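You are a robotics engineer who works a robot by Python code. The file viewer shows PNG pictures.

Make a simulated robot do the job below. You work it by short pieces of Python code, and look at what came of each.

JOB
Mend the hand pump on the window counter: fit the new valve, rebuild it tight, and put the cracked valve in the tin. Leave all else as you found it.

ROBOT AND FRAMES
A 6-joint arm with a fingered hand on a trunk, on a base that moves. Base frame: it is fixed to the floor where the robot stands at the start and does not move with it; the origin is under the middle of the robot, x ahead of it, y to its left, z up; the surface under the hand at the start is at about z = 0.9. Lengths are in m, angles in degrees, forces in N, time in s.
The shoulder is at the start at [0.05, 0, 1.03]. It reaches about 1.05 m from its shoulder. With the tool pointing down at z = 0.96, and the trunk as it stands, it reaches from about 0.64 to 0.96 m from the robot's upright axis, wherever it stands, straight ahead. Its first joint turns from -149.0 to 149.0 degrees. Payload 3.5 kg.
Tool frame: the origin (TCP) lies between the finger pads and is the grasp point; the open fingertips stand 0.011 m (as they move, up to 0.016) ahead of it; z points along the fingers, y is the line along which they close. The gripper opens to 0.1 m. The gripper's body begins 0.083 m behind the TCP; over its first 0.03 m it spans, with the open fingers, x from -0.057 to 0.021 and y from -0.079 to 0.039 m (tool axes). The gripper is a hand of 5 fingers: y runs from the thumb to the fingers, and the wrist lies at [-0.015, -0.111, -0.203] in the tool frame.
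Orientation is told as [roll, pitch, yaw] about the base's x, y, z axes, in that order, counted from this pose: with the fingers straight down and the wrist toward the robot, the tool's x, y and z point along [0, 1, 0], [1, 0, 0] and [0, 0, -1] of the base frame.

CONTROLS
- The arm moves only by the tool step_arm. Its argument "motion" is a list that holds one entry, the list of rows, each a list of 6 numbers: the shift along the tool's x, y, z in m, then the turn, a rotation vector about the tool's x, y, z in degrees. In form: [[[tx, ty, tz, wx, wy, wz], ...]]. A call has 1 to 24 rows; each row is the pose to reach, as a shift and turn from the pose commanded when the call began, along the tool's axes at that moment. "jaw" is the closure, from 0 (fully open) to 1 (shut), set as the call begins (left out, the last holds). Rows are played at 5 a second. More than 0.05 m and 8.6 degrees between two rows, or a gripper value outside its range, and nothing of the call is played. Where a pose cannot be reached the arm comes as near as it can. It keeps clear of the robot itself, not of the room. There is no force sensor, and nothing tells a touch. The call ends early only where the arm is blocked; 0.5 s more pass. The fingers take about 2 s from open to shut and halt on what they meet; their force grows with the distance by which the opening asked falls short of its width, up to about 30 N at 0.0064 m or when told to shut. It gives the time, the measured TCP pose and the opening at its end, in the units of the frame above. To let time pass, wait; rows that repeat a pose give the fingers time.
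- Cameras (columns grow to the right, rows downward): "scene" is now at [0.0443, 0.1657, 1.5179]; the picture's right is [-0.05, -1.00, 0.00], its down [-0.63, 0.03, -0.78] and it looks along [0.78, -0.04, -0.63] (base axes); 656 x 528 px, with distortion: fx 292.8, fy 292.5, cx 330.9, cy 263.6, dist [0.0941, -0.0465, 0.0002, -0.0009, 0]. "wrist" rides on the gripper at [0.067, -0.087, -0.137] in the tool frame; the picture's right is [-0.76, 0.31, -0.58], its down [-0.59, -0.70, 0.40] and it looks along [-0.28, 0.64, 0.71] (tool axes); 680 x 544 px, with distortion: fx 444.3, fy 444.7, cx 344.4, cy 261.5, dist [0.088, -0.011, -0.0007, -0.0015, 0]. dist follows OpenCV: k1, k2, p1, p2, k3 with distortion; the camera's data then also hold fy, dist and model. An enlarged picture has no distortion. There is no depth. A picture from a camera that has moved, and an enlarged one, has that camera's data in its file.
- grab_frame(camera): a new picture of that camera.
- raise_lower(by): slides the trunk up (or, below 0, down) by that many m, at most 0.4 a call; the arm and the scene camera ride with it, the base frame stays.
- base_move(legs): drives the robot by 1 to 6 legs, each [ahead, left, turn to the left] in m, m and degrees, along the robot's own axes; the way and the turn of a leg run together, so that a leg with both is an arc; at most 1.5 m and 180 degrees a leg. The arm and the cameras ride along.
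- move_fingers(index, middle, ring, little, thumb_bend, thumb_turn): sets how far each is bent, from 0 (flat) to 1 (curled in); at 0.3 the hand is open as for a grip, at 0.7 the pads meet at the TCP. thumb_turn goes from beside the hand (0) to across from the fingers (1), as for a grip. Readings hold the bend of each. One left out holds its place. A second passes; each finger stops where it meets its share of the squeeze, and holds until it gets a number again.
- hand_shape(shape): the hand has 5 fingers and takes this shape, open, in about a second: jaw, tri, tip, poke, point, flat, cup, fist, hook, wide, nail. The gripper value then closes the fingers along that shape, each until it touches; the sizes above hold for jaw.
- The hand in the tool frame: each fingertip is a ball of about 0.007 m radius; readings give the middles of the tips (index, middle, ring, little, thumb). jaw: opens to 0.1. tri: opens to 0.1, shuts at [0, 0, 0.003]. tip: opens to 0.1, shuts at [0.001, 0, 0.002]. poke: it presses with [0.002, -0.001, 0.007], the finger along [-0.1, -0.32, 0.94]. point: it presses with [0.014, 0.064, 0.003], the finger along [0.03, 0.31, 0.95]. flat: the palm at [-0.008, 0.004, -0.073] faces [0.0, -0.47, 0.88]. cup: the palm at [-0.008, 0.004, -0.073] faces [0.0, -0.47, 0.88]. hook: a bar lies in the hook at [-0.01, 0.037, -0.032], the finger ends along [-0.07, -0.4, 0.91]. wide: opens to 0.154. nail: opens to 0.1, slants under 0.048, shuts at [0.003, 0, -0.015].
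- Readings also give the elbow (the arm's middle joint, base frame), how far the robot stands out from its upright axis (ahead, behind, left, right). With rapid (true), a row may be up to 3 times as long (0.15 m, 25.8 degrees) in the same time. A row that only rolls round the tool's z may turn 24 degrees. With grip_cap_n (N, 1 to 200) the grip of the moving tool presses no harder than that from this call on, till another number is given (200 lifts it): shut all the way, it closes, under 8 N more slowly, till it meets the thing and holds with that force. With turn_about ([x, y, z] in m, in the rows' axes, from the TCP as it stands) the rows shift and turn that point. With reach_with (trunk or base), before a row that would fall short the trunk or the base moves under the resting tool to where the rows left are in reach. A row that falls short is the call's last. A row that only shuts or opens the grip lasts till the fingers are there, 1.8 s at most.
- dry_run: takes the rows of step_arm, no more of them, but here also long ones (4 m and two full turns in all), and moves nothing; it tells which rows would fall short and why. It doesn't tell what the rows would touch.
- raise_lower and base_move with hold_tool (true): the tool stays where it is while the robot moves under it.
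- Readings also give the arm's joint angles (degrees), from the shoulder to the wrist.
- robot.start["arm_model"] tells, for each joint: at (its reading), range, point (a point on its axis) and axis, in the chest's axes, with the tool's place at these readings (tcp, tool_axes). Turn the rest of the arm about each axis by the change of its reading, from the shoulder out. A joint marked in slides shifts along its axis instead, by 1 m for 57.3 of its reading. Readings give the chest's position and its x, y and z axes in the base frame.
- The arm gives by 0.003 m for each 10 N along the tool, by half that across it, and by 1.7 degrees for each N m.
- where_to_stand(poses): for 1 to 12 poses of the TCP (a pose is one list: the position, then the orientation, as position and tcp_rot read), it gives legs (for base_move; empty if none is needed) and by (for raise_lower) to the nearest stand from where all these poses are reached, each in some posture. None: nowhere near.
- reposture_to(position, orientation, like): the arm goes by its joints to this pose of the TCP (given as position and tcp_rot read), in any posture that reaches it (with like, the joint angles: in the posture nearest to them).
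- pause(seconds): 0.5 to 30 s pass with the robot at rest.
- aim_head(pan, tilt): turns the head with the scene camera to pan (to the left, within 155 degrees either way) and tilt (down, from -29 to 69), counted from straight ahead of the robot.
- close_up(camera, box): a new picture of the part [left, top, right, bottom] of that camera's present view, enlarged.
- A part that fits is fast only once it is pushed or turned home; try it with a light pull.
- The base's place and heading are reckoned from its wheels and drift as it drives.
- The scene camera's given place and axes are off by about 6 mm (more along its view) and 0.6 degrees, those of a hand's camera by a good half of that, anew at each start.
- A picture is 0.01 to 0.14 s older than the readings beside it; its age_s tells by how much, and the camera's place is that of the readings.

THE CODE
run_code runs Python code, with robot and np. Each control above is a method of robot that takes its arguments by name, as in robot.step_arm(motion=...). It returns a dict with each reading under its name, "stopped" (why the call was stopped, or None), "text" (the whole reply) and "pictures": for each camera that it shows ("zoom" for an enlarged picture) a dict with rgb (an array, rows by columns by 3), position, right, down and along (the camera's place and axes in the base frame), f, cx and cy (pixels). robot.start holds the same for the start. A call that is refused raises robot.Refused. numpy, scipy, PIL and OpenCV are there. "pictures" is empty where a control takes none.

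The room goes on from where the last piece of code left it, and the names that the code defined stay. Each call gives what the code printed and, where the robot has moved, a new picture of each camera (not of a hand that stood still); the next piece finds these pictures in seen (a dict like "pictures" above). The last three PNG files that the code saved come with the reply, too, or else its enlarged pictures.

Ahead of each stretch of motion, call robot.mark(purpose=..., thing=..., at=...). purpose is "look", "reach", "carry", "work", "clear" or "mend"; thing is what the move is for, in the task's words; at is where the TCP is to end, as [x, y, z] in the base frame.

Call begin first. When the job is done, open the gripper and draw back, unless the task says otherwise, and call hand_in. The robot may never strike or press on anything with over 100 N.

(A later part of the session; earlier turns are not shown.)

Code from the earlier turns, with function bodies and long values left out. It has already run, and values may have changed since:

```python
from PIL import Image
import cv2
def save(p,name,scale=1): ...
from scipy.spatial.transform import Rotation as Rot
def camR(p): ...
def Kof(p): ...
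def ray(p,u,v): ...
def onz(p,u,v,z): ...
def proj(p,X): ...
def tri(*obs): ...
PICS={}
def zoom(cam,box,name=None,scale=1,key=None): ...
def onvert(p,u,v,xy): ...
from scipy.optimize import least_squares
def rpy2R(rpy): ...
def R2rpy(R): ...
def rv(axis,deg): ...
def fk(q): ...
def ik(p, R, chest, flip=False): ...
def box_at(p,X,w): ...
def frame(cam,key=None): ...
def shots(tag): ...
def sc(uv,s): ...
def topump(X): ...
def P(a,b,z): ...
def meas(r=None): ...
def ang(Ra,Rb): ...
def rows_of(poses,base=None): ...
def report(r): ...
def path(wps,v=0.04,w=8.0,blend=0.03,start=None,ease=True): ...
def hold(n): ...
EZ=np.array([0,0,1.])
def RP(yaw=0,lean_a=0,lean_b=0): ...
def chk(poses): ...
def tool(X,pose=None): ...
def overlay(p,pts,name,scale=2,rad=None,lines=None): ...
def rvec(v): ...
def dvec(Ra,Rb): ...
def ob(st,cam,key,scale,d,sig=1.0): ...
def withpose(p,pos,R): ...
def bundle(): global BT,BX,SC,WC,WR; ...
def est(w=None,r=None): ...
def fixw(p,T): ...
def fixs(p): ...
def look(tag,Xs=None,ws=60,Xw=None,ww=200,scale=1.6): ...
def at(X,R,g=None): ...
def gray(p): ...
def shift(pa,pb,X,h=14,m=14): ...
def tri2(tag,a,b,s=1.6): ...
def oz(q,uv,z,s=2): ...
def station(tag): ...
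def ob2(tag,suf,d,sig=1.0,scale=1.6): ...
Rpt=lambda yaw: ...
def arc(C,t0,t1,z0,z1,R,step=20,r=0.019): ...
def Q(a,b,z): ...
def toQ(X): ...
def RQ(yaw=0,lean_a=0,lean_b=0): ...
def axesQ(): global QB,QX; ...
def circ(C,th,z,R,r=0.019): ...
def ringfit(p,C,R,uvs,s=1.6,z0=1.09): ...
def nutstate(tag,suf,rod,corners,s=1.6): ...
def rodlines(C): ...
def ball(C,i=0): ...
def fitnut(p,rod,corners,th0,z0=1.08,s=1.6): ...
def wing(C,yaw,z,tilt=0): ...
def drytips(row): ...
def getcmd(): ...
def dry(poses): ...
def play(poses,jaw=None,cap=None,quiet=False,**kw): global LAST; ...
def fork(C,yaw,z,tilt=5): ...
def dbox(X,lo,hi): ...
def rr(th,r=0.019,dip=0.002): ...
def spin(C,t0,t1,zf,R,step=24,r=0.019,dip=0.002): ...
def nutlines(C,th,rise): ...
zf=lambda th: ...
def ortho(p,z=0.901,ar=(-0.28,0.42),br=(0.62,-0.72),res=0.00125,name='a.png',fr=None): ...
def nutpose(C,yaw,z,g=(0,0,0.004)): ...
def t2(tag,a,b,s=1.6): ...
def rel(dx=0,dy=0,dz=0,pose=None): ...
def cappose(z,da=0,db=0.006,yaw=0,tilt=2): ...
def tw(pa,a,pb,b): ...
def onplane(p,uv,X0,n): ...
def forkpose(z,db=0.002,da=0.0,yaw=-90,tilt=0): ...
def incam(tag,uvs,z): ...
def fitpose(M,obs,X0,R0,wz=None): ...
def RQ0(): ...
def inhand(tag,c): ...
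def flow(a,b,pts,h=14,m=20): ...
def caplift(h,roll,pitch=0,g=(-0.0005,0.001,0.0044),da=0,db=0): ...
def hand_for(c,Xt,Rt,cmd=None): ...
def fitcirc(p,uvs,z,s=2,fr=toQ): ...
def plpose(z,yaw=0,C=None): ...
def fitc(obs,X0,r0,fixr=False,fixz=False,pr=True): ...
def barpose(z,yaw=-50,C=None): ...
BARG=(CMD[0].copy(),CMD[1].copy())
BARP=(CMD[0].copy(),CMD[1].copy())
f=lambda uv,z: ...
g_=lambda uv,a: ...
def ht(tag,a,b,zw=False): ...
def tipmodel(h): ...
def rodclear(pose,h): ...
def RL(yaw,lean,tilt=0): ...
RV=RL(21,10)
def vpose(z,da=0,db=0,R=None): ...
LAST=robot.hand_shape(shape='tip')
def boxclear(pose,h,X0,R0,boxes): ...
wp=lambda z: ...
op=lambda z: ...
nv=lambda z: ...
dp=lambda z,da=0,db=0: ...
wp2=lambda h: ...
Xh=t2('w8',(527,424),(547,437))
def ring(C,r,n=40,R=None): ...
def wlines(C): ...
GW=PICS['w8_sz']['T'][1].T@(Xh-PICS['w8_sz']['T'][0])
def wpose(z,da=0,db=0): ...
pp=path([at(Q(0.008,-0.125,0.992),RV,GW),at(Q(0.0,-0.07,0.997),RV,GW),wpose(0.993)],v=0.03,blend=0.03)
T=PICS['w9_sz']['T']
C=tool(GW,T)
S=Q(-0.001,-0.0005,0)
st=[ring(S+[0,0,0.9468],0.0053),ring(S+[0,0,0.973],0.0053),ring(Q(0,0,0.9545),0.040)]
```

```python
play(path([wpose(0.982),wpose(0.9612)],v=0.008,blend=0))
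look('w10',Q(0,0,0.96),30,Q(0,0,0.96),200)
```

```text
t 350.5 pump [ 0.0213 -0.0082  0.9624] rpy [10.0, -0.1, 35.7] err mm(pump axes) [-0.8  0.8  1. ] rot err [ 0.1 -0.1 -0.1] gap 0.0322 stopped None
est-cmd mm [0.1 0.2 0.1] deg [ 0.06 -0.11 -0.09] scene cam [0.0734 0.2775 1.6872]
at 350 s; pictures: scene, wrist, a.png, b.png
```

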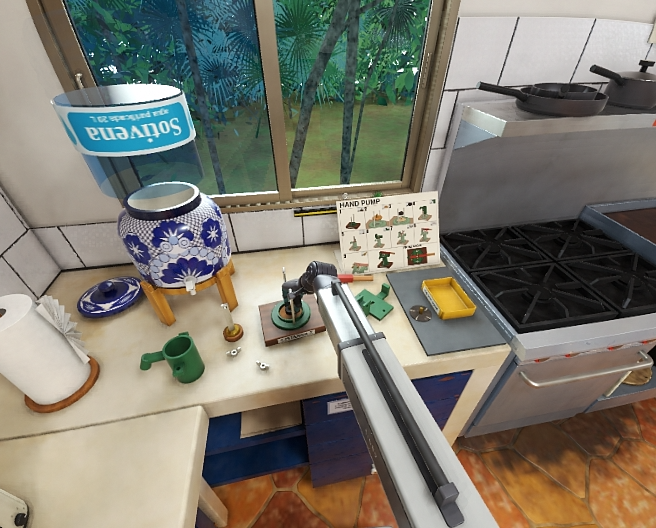

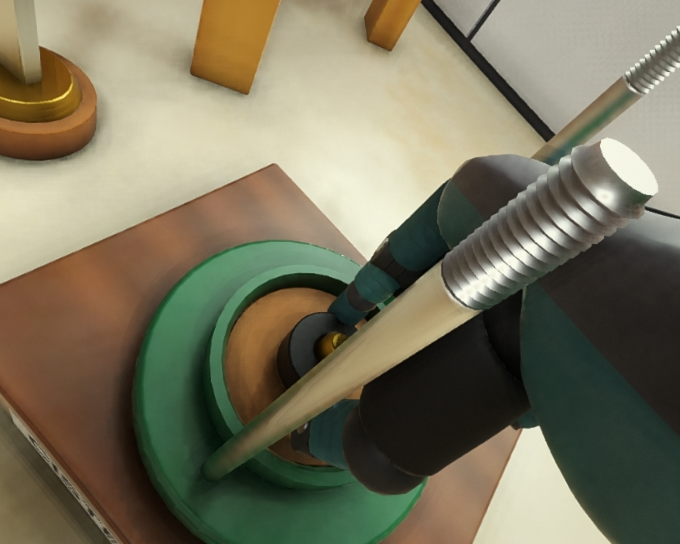

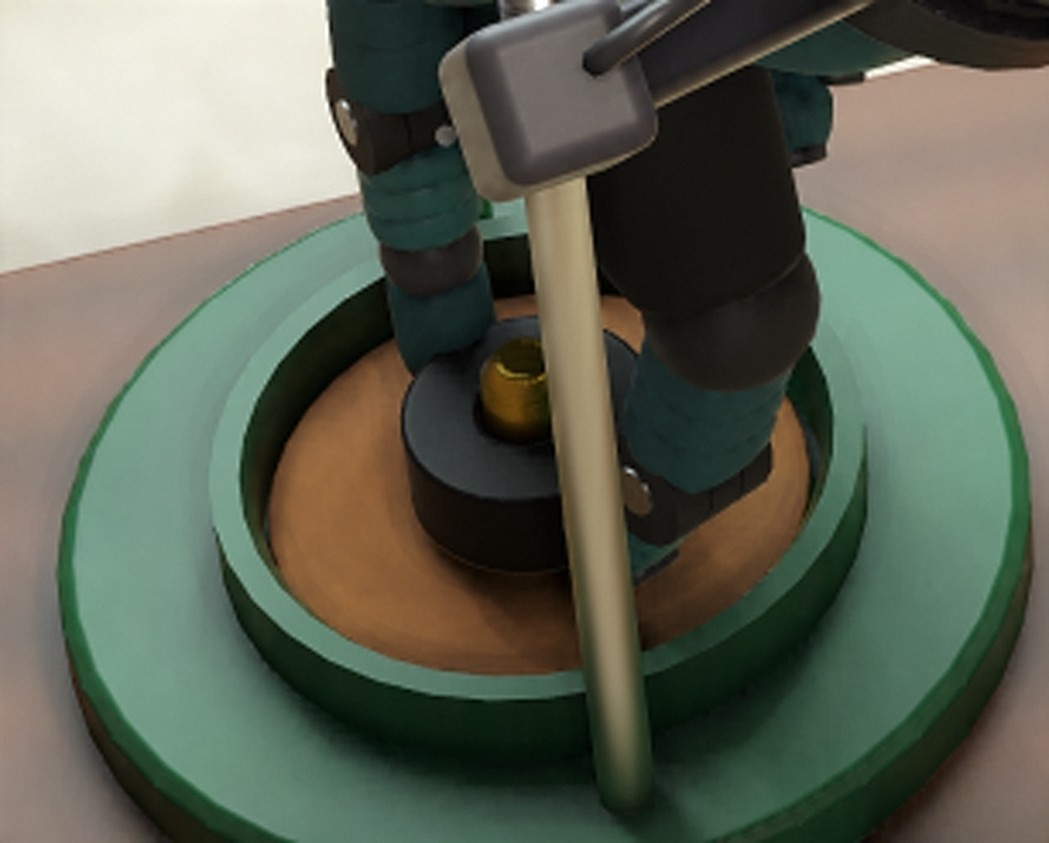

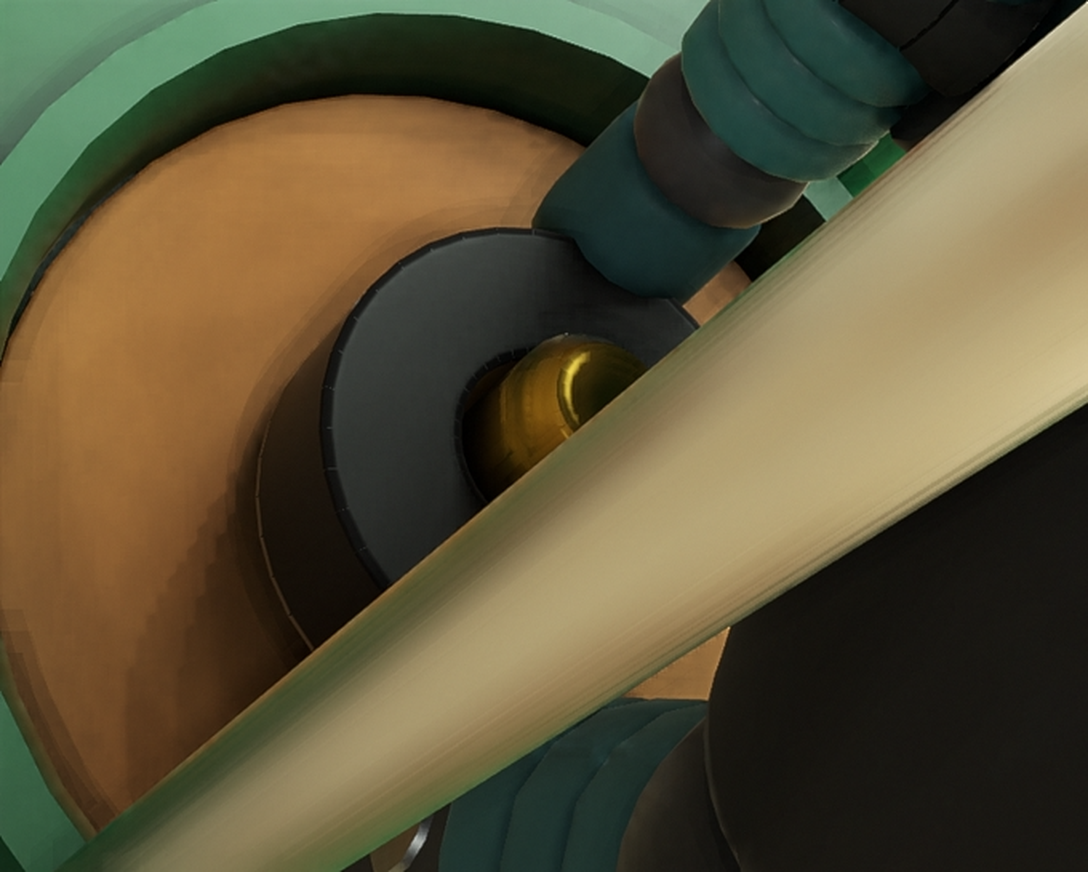

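```python
print('BARP',topump(BARP[0]),toQ(BARP[0]),BARP[1]);print('BARG',toQ(BARG[0]),BARG[1])
s=fixs(frame('scene'))
q=zoom('scene',box_at(s,P(-0.11,0.32,0.97),55),'a.png',1.6);PICS['bar_sz']=dict(fixs(q),raw=q)
for k,n in (('b6_w','b.png'),('b2_w','c.png')):
    Image.fromarray(cv2.resize(np.ascontiguousarray(PICS[k]['rgb']).astype(np.uint8),None,fx=1.6,fy=1.6,interpolation=cv2.INTER_CUBIC)).save(n)
for k in ['b1_w','b2_w','b3_w','b4_w','b5_w','b6_w']:
    print(k,'Q',toQ(PICS[k]['cmd'][0]),'P',topump(PICS[k]['cmd'][0]),'est',toQ(PICS[k]['T'][0]),np.array(PICS[k]['tips']).round(4).tolist())
```

```text
BARP [-0.1123  0.2974  1.0071] [-0.0911  0.3208  1.0071] [[ 0.5754  0.8176  0.0201]
 [ 0.8171 -0.5757  0.0285]
 [ 0.0349  0.     -0.9994]]
BARG [0.0033 0.0029 1.05  ] [[ 0.5757  0.8176  0.    ]
 [ 0.8176 -0.5757  0.    ]
 [ 0.      0.     -1.    ]]
b1_w Q [0.0033 0.0029 1.05  ] P [ 0.0251 -0.0044  1.05  ] est [0.0033 0.0027 1.0492] [[0.0062, 0.0549, 0.0001], [-0.0105, 0.0575, 0.0043], [-0.0282, 0.058, -0.0005], [-0.0434, 0.0529, -0.0201], [-0.0003, -0.0591, 0.0032]]
b2_w Q [0.0033 0.0029 1.05  ] P [ 0.0251 -0.0044  1.05  ] est [0.003  0.004  1.0508] [[0.0059, 0.0369, 0.0046], [-0.0105, 0.0402, 0.0038], [-0.0281, 0.0337, 0.0002], [-0.0426, 0.0336, -0.0131], [0.0001, -0.0401, 0.0039]]
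b3_w Q [0.0033 0.0029 1.085 ] P [ 0.0251 -0.0044  1.085 ] est [0.0028 0.0043 1.0844] [[0.0059, 0.0369, 0.0046], [-0.0117, 0.0394, 0.0044], [-0.0268, 0.0332, 0.0012], [-0.0426, 0.0336, -0.0131], [0.0008, -0.0406, 0.0037]]
b4_w Q [-0.0884  0.3231  1.016 ] P [-0.11   0.3    1.016] est [-0.0888  0.3228  1.0156] [[0.0059, 0.0369, 0.0046], [-0.012, 0.0394, 0.0039], [-0.0282, 0.034, 0.0016], [-0.0426, 0.0336, -0.0131], [0.0008, -0.0406, 0.0037]]
b5_w Q [-0.0911  0.3208  1.0041] P [-0.1123  0.2974  1.0041] est [-0.0916  0.3207  1.0078] [[0.0059, 0.0369, 0.0046], [-0.012, 0.0394, 0.0039], [-0.0282, 0.034, 0.0016], [-0.0426, 0.0336, -0.0131], [0.0003, -0.0411, 0.0045]]
b6_w Q [-0.0911  0.3208  1.0071] P [-0.1123  0.2974  1.0071] est [-0.0921  0.3216  1.0078] [[0.0058, 0.0563, 0.0002], [-0.0113, 0.0571, 0.0043], [-0.0276, 0.0577, 0.0016], [-0.0429, 0.0525, -0.0207], [-0.0006, -0.0581, 0.0028]]
at 350 s; pictures: a.png, b.png, c.png
```

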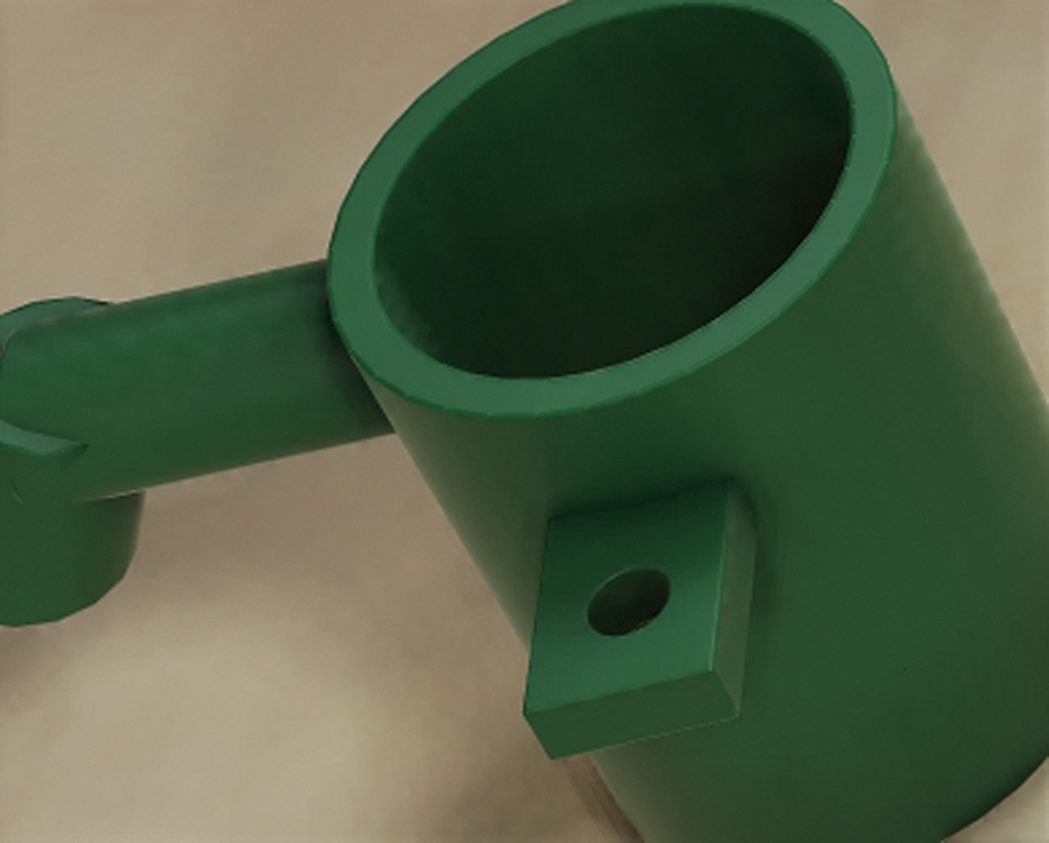

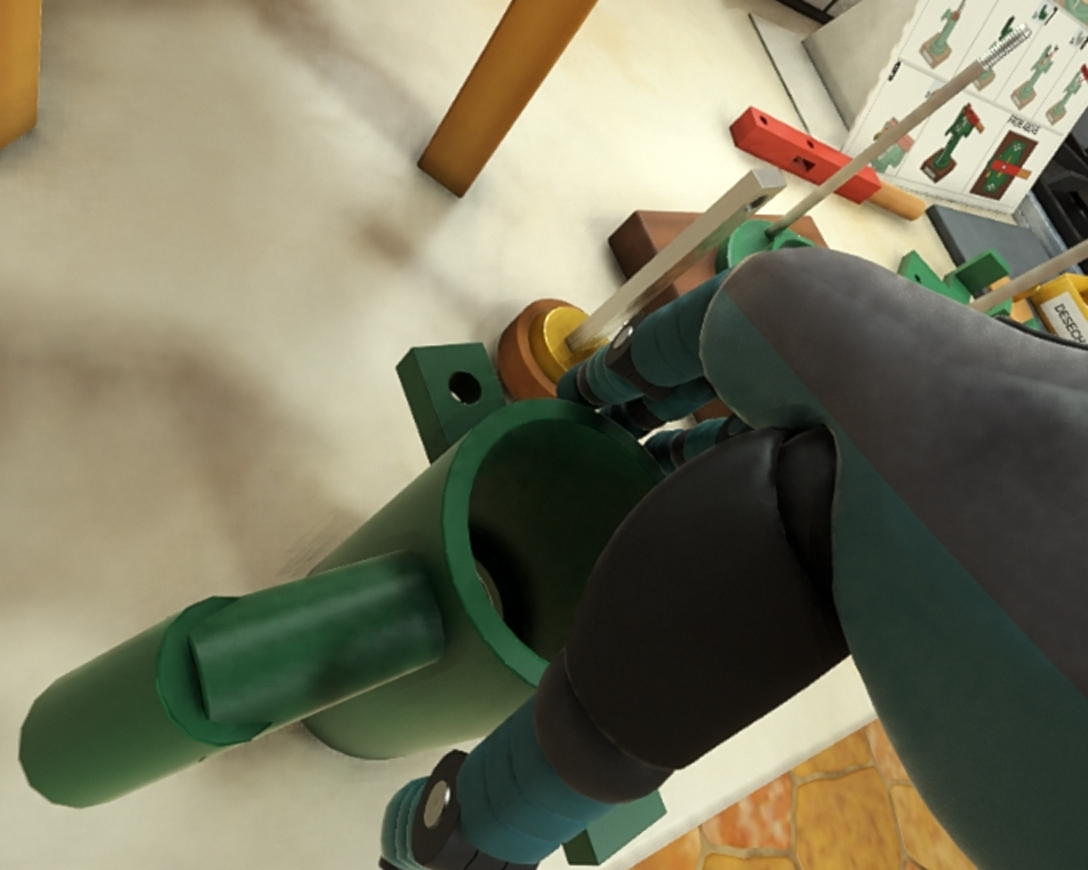

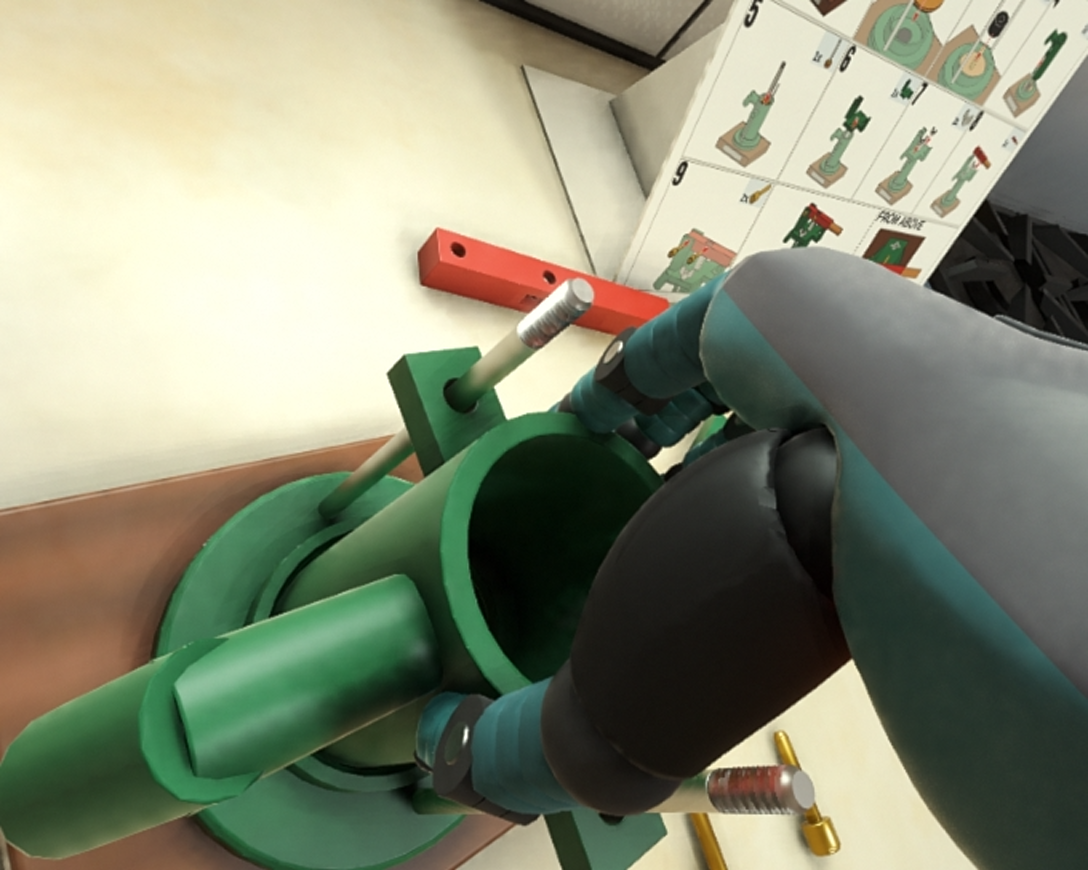

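```python
def fitbody(obs,X0,R0,free=(0,1,2,3,4,5),pr=True):
    """obs: (pic,scale,[('p',Xlocal,uv) | ('c',Clocal,r,uvs[,normal])])"""
    free=list(free)
    def unp(y):
        x=np.zeros(6);x[free]=y;return X0+x[:3]/1000,rvec(x[3:])@R0
    def f(y):
        X,R=unp(y);out=[]
        for p,s,L in obs:
            k=1000*np.linalg.norm(X0-p['position'])/p['f']
            for it in L:
                if it[0]=='p': out+=list((proj(p,X+R@np.array(it[1]))[0]-sc(it[2],s))*k)
                elif it[0]=='c':
                    Rn=R if len(it)<5 else R@it[4]
                    uv=proj(p,ring(X+R@np.array(it[1]),it[2],361,Rn))
                    for w in it[3]:
                        w=np.array(sc(w,s));i=np.linalg.norm(uv[:-1]-w,axis=1).argmin();t=uv[i+1]-uv[i];t/=np.linalg.norm(t);out.append(k*(t[0]*(w-uv[i])[1]-t[1]*(w-uv[i])[0]))
                elif it[0]=='l':
                    uv=proj(p,np.array([X+R@np.array(it[1]),X+R@np.array(it[2])]));t=uv[1]-uv[0];t/=np.linalg.norm(t)
                    for w in it[3]:
                        w=np.array(sc(w,s))-uv[0];out.append(k*(t[0]*w[1]-t[1]*w[0]))
        return np.r_[out,1e-3*y]
    o=least_squares(f,np.zeros(len(free)),diff_step=None,x_scale=1.0);X,R=unp(o.x)
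    if pr: print('Q',toQ(X),'P',topump(X),'rot about a,b,z (Q)',np.degrees(Rot.from_matrix(RQ0().T@R).as_rotvec()).round(2),'res mm max/rms',np.abs(o.fun).max().round(2),np.sqrt((o.fun**2).mean()).round(2))
    return X,R
def boxl(lo,hi):
    x0,y0,z0=lo;x1,y1,z1=hi
    L=[np.array([(x0,y0,z),(x1,y0,z),(x1,y1,z),(x0,y1,z),(x0,y0,z)]) for z in (z0,z1)]
    return L+[np.array([(x,y,z0),(x,y,z1)]) for x in (x0,x1) for y in (y0,y1)]
def dens(L,n=8): return np.concatenate([np.linspace(a,b,n) for a,b in zip(L,L[1:])])
def place(Ls,X,R): return [np.array([X+R@x for x in (dens(L) if len(L)<10 else L)]) for L in Ls]
BARL=[ring((0,0,0),.0367),ring((0,0,0),.031),ring((0,0,-.121),.0367),ring((.052,0,-.024),.0045),ring((-.052,0,-.024),.0045)]+boxl((.035,-.012,-.036),(.066,.012,-.024))+boxl((-.066,-.012,-.036),(-.035,.012,-.024))
so=(PICS['bar_sz'],1.6,[('c',(0,0,0),.031,[(373,255),(400,330),(520,379),(700,328),(800,240),(851,130),(700,3)]),('c',(0,0,0),.0367,[(328,280),(520,417),(893,110)]),('p',(-.052,0,-.024),(629,601))])
wo=(PICS['b6_w'],1.6,[('p',(.052,0,-.024),(464,387)),('c',(0,0,0),.0367,[(441,525),(465,437),(540,399),(490,648)]),('c',(0,0,0),.031,[(468,520),(495,440),(560,419),(520,640)])])
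X0=P(-0.11,0.30,1.022)
cs=fitbody([so],X0,RQ0(),(0,1,5));cw=fitbody([wo],X0,RQ0(),(0,1,5));cb=fitbody([so,wo],X0,RQ0(),(0,1,2,5))
overlay(PICS['bar_sz'],[],'a.png',1.6,lines=place(BARL,*cb));overlay(PICS['b6_w'],[],'b.png',1.6,lines=place(BARL,*cb));overlay(PICS['b2_w'],[],'c.png',1.6,lines=place(BARL,Q(0,0,1.066),RQ0()))
```

```text
Q [-0.0907  0.314   1.022 ] P [-0.111   0.2907  1.022 ] rot about a,b,z (Q) [ 0.    0.   -2.47] res mm max/rms 0.48 0.24
Q [-0.0921  0.3152  1.022 ] P [-0.1126  0.2916  1.022 ] rot about a,b,z (Q) [ 0.   0.  -2.8] res mm max/rms 0.46 0.23
Q [-0.091   0.3143  1.0216] P [-0.1114  0.2909  1.0216] rot about a,b,z (Q) [ 0.    0.   -2.25] res mm max/rms 1.28 0.59
at 350 s; pictures: a.png, b.png, c.png
```

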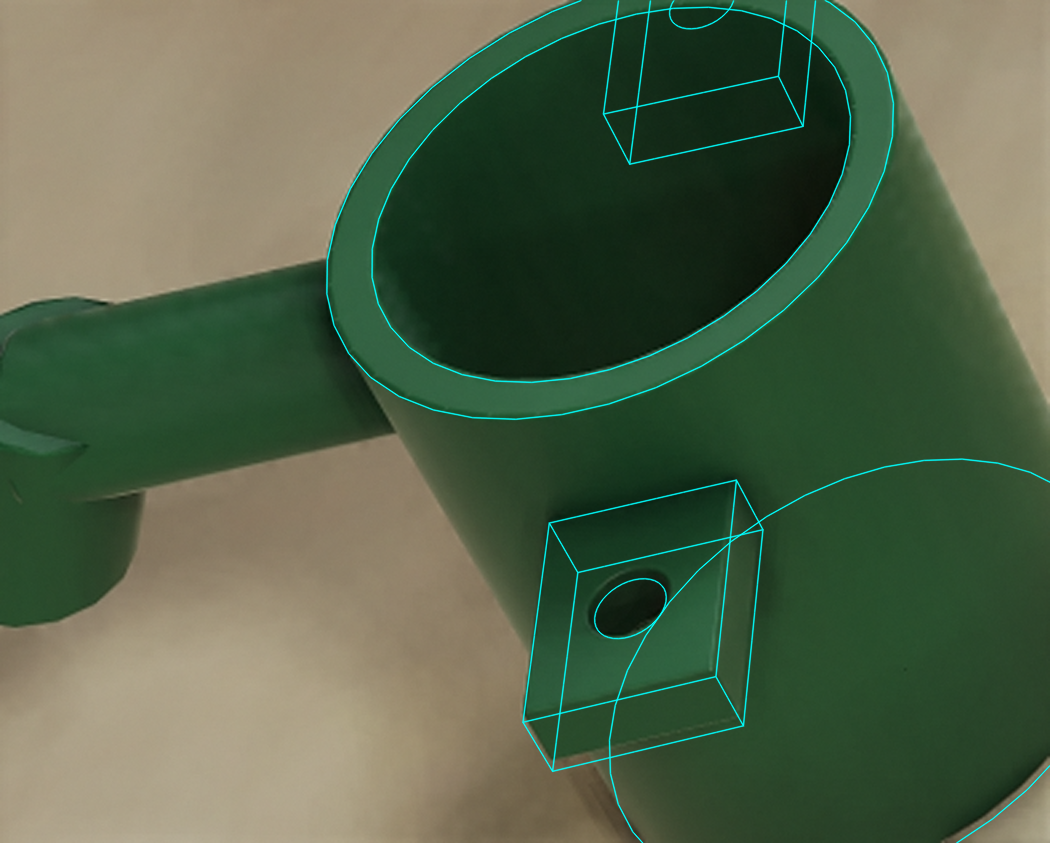

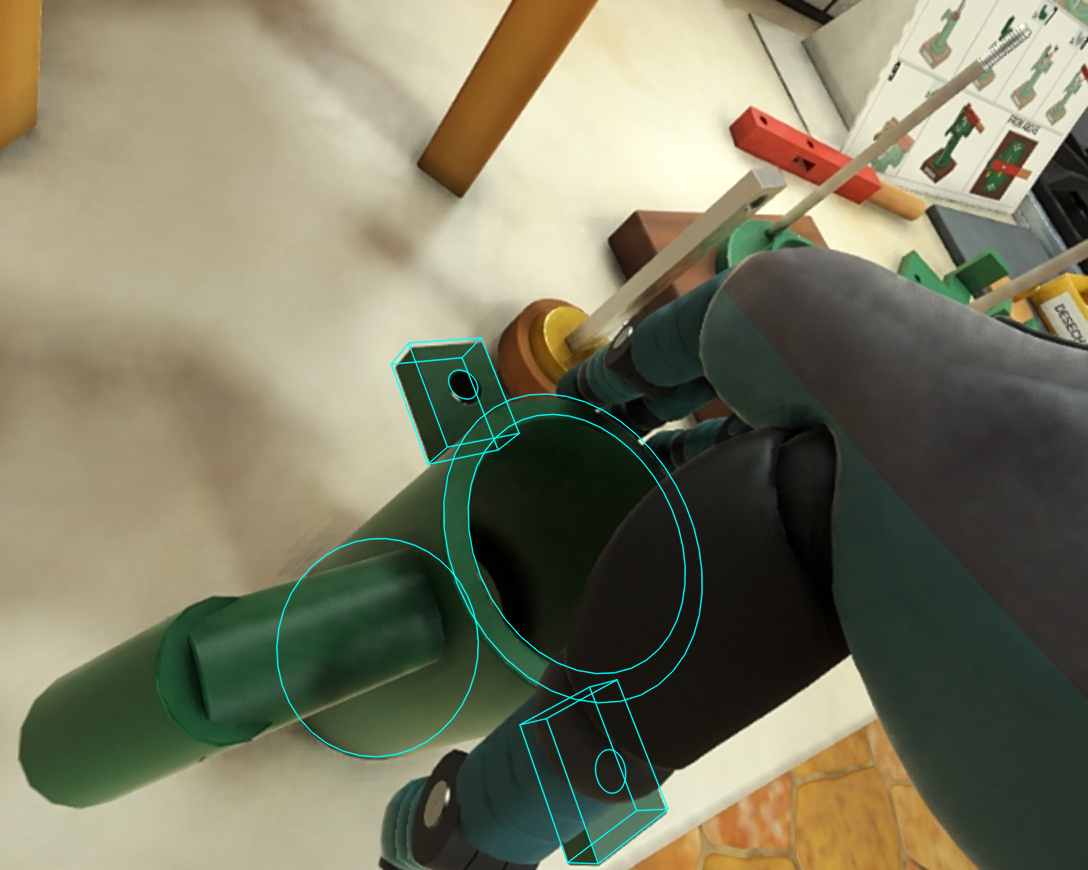

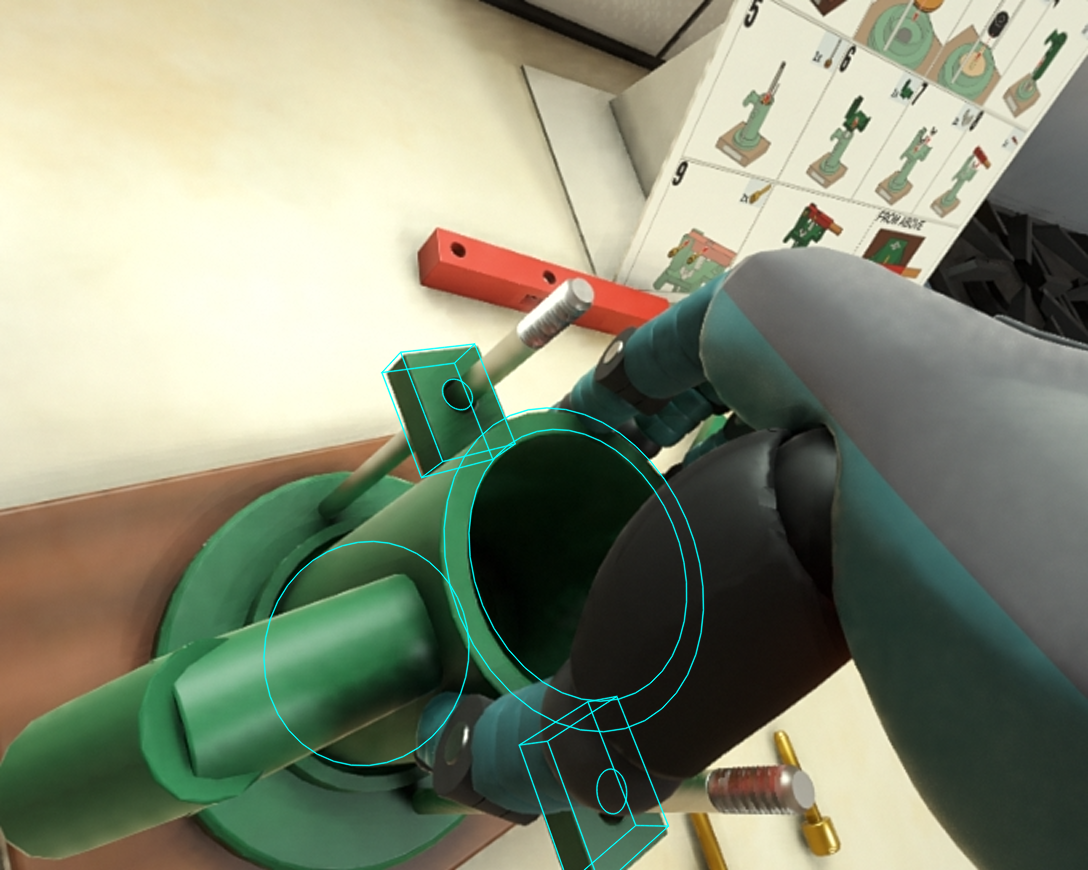

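```python
Xb=Q(-0.0912,0.3146,1.022);Rb=rv(EZ,-2.5)@RQ0()
BG2=hand_for((Q(0,0,1.066),RQ0()),Xb,Rb,BARG);print(toQ(BG2[0]),topump(BG2[0]))
def up(p,h): return (p[0]+h*EZ,p[1])
for name,wps in (('up',[wpose(1.0),wpose(1.12)]),('left',[wpose(0.995),wpose(1.04,0,0.04),wpose(1.10,0,0.09)])):
    print(name)
    for p in path(wps,v=0.02,blend=0.02): print(toQ(p[0]),rodclear(p,0.028))
print(toQ(P(-0.005,0.18,1.046)),toQ(P(0.2,0.315,1)))
```

```text
[-0.0877  0.3174  1.006 ] [-0.1086  0.2944  1.006 ]
up
[-0.0002 -0.0012  0.9716] [(0.0098, 'th'), (0.0082, 'idx'), (0.0415, 'mid')]
[-0.0002 -0.0012  0.9901] [(0.0098, 'th'), (0.0082, 'idx'), (0.06, 'mid')]
[-0.0002 -0.0012  1.0085] [(0.0098, 'th'), (0.0082, 'idx'), (0.0785, 'mid')]
[-0.0002 -0.0012  1.027 ] [(0.0098, 'th'), (0.0082, 'idx'), (0.0969, 'mid')]
[-0.0002 -0.0012  1.0455] [(0.0098, 'th'), (0.0085, 'idx'), (0.1154, 'mid')]
[-0.0002 -0.0012  1.0639] [(0.0098, 'th'), (0.009, 'idx'), (0.1339, 'mid')]
[-0.0002 -0.0012  1.0824] [(0.01, 'th'), (0.0134, 'idx'), (0.1523, 'mid')]
[-0.0002 -0.0012  1.1009] [(0.0152, 'th'), (0.0178, 'idx'), (0.1708, 'mid')]
[-0.0002 -0.0012  1.1138] [(0.0204, 'th'), (0.0215, 'idx'), (0.1837, 'mid')]
[-0.0002 -0.0012  1.1202] [(0.0239, 'th'), (0.0249, 'idx'), (0.1902, 'mid')]
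left
[-0.0002 -0.0012  0.9723] [(0.0098, 'th'), (0.0082, 'idx'), (0.0423, 'mid')]
[-0.0002  0.001   0.9919] [(0.0081, 'th'), (0.0087, 'idx'), (0.0619, 'mid')]
[-0.0002  0.011   1.0089] [(0.0004, 'th'), (0.0027, 'palm'), (0.0789, 'mid')]
[-0.0002  0.0241  1.0238] [(-0.0054, 'th'), (0.0012, 'palm'), (0.0937, 'mid')]
[-0.0002  0.0372  1.0387] [(0.0021, 'th'), (0.0057, 'lit'), (0.1086, 'mid')]
[-0.0002  0.0501  1.0538] [(0.0152, 'th'), (0.0079, 'lit'), (0.1237, 'mid')]
[-0.0002  0.0627  1.069 ] [(0.0303, 'th'), (0.0192, 'lit'), (0.139, 'mid')]
[-0.0002  0.0754  1.0842] [(0.0454, 'th'), (0.0352, 'lit'), (0.1565, 'ring')]
[-0.0002  0.0843  1.0949] [(0.0561, 'th'), (0.0478, 'lit'), (0.1697, 'ring')]
[-0.0002  0.0888  1.1002] [(0.0616, 'th'), (0.0543, 'lit'), (0.1776, 'lit')]
[-0.001   0.1897  1.046 ] [0.2207 0.2951 1.    ]
at 350 s; pictures: none, as the robot has not moved
```

```python
robot.mark(purpose='clear',thing='valve weight',at=[float(x) for x in wpose(1.125)[0]])
play(hold(3),jaw=0.60)
print(LAST['finger_gap'])
if LAST['finger_gap']>0.037:
    mid=(Q(-0.035,0.16,1.145),RL(-15,5))
    pp=path([wpose(1.0),wpose(1.135),mid,up(BG2,0.055)],v=0.035,w=7.5,blend=[0,0.025,0.06])
    print([rodclear(p,0.028)[:2] for p in pp[:9]])
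    robot.mark(purpose='reach',thing='barrel',at=[float(x) for x in BG2[0]])
    play(pp)
    LAST=robot.hand_shape(shape='jaw')
    look('ba0',Q(0,0,0.96),35,None)
```

```text
t 352.2 pump [ 0.0209 -0.0079  0.9622] rpy [9.9, -0.1, 35.7] err mm(pump axes) [-1.3  1.1  0.8] rot err [-0.  -0.1 -0.2] gap 0.0422 stopped None
0.0422
[[(0.0098, 'th'), (0.0082, 'idx')], [(0.0098, 'th'), (0.0082, 'idx')], [(0.0098, 'th'), (0.0085, 'idx')], [(0.0098, 'th'), (0.0126, 'idx')], [(0.0198, 'th'), (0.0209, 'idx')], [(0.0324, 'th'), (0.044, 'idx')], [(0.0499, 'th'), (0.066, 'idx')], [(0.0788, 'th'), (0.0915, 'idx')], [(0.1019, 'lit'), (0.1137, 'lit')]]
t 356.7 pump [-0.107   0.2958  1.0608] rpy [0.0, -0.3, -37.6] err mm(pump axes) [ 1.6  1.4 -0.2] rot err [-0.2 -0.2  0. ] gap 0.0421 stopped None
est-cmd mm [ 0.7  0.9 -0.6] deg [-0.2  -0.26  0.07] scene cam [0.0726 0.279  1.6871]
at 358 s; pictures: scene, wrist, a.png
```

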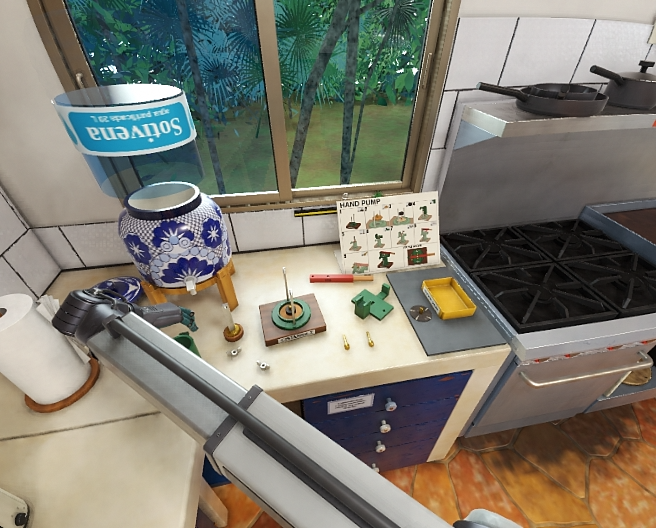

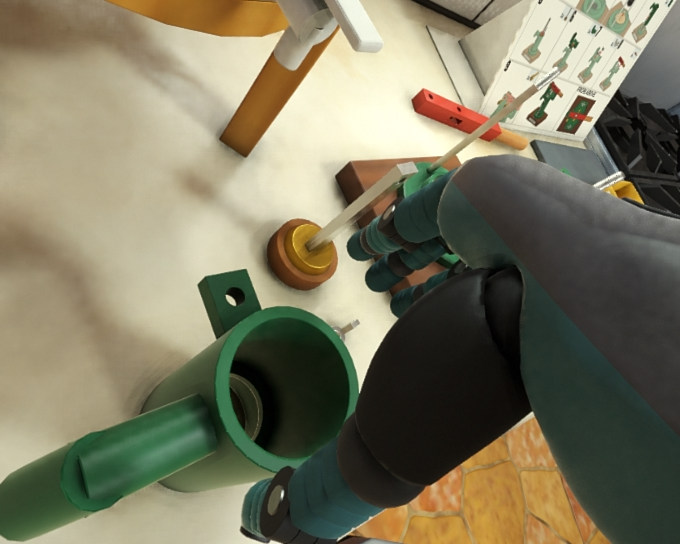

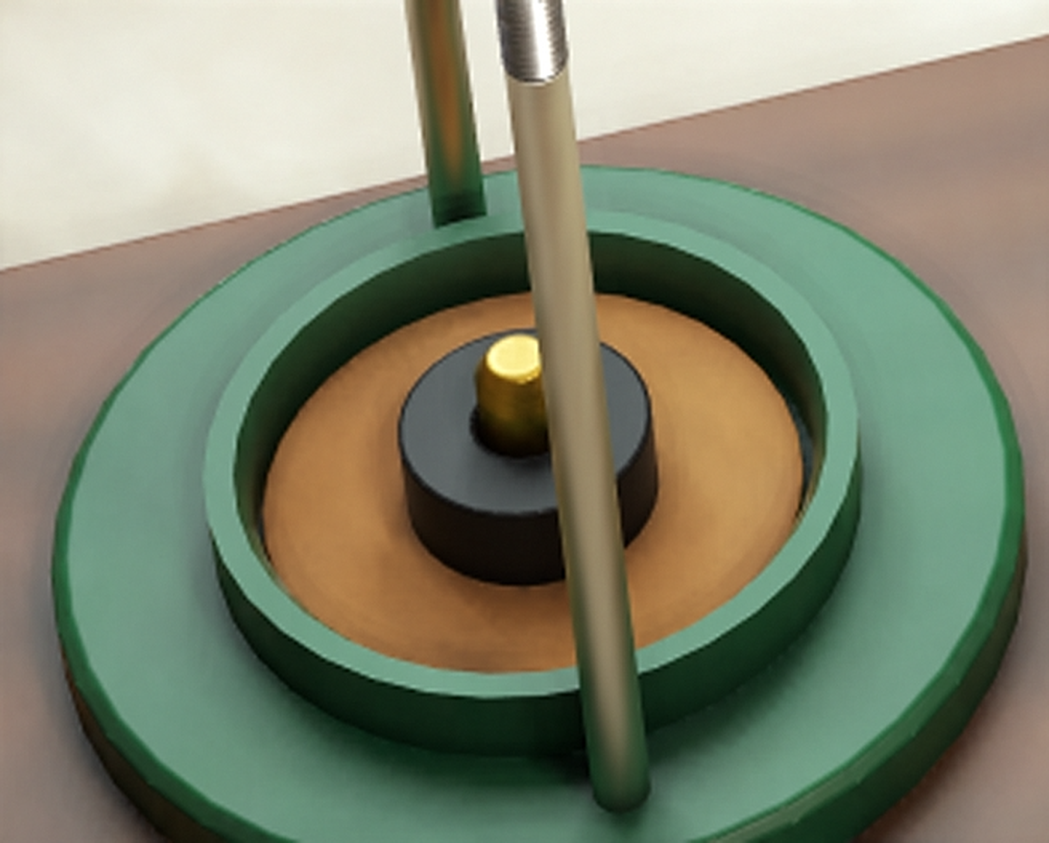

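```python
s=PICS['ba0_s']
for tag,X,w in (('pins_sz',P(-0.10,-0.205,0.91),35),('lever_sz',P(0.2,-0.22,0.912),45),('cap_sz',P(0.042,-0.30,0.92),35),('nuts_sz',P(-0.11,0.13,0.91),35),('plunger_sz',P(-0.005,0.18,0.97),40)):
    q=zoom('scene',box_at(s,X,w),tag+'.png',1.6);PICS[tag]=dict(fixs(q),raw=q)
overlay(PICS['ba0_w'],[],'a.png',1.6,lines=place(BARL,Xb,Rb))
Image.open('lever_sz.png').save('b.png');Image.open('pins_sz.png').save('c.png')
```

```text
at 358 s; pictures: a.png, b.png, c.png
```

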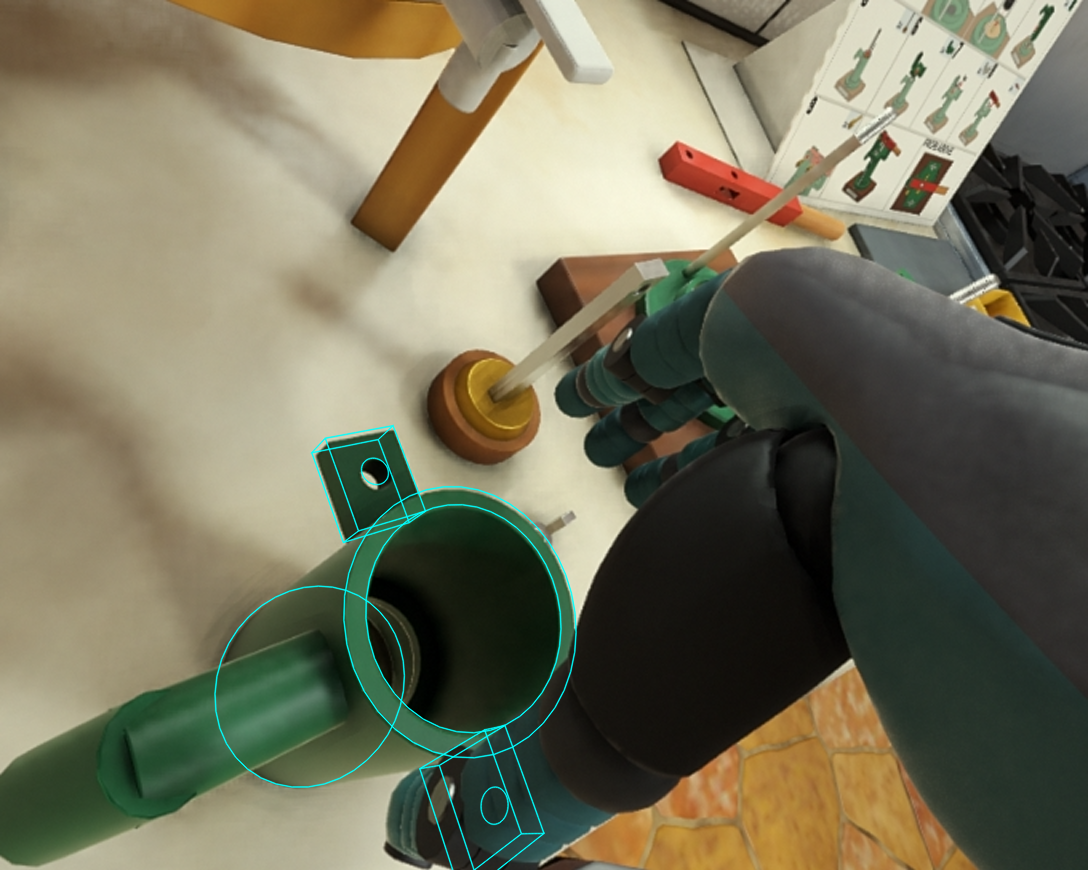

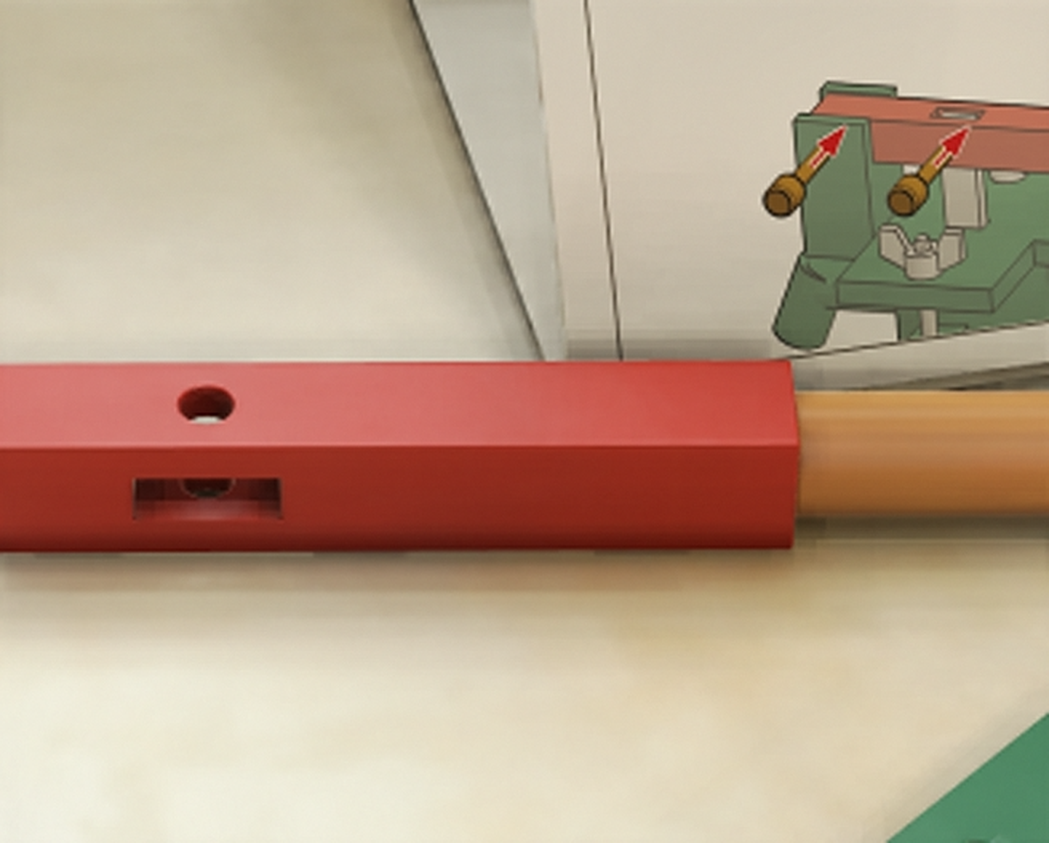

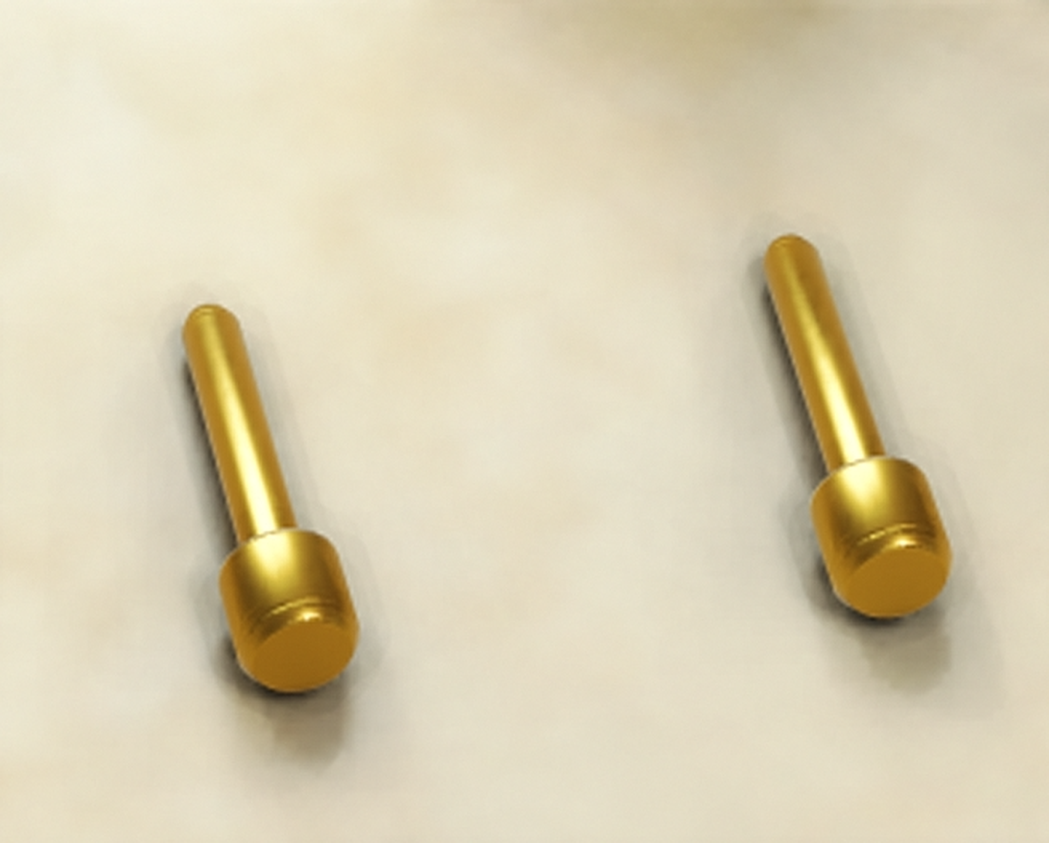

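```python
play(path([BG2],v=0.022))
play(hold(7),jaw=1.0,cap=200)
look('ba1')
robot.mark(purpose='carry',thing='barrel',at=[float(x) for x in BARG[0]])
if LAST['finger_gap']>0.06:
    play(path([up(BG2,0.05)],v=0.018))
    look('ba2')
    for k,n in (('ba1_w','a.png'),('ba2_w','b.png')):
        T=PICS[k]['T'];T1=PICS['ba1_w']['T'];D=T[1]@T1[1].T
        overlay(PICS[k],[],n,1.6,lines=place(BARL,T[0]+D@(Xb-T1[0]),D@Rb))
print(np.array(LAST['fingertips']))
```

```text
t 359.3 pump [-0.1085  0.2959  1.0069] rpy [0.0, -0.3, -37.6] err mm(pump axes) [0.1 1.5 0.9] rot err [-0.2 -0.2  0. ] gap 0.0998 stopped None
t 362.3 pump [-0.109   0.294   1.0081] rpy [0.0, 0.1, -37.6] err mm(pump axes) [-0.4 -0.5  2.1] rot err [0.1 0.1 0. ] gap 0.062 stopped None
est-cmd mm [-0.1  0.2  2.1] deg [0.05 0.05 0.07] scene cam [0.0727 0.2786 1.6871]
t 363.7 pump [-0.1093  0.2945  1.0551] rpy [-0.1, -0.4, -37.6] err mm(pump axes) [-0.8  0.1 -0.9] rot err [-0.3 -0.3  0. ] gap 0.0614 stopped None
est-cmd mm [-1.4 -0.1 -0.5] deg [-0.38 -0.19  0.1 ] scene cam [0.0737 0.2802 1.6868]
[[ 0.0066  0.0392  0.0044]
 [-0.0115  0.0404  0.0038]
 [-0.0282  0.0344  0.001 ]
 [-0.0442  0.05   -0.0192]
 [ 0.0004 -0.0406  0.0036]]
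at 364 s; pictures: scene, wrist, a.png, b.png
```

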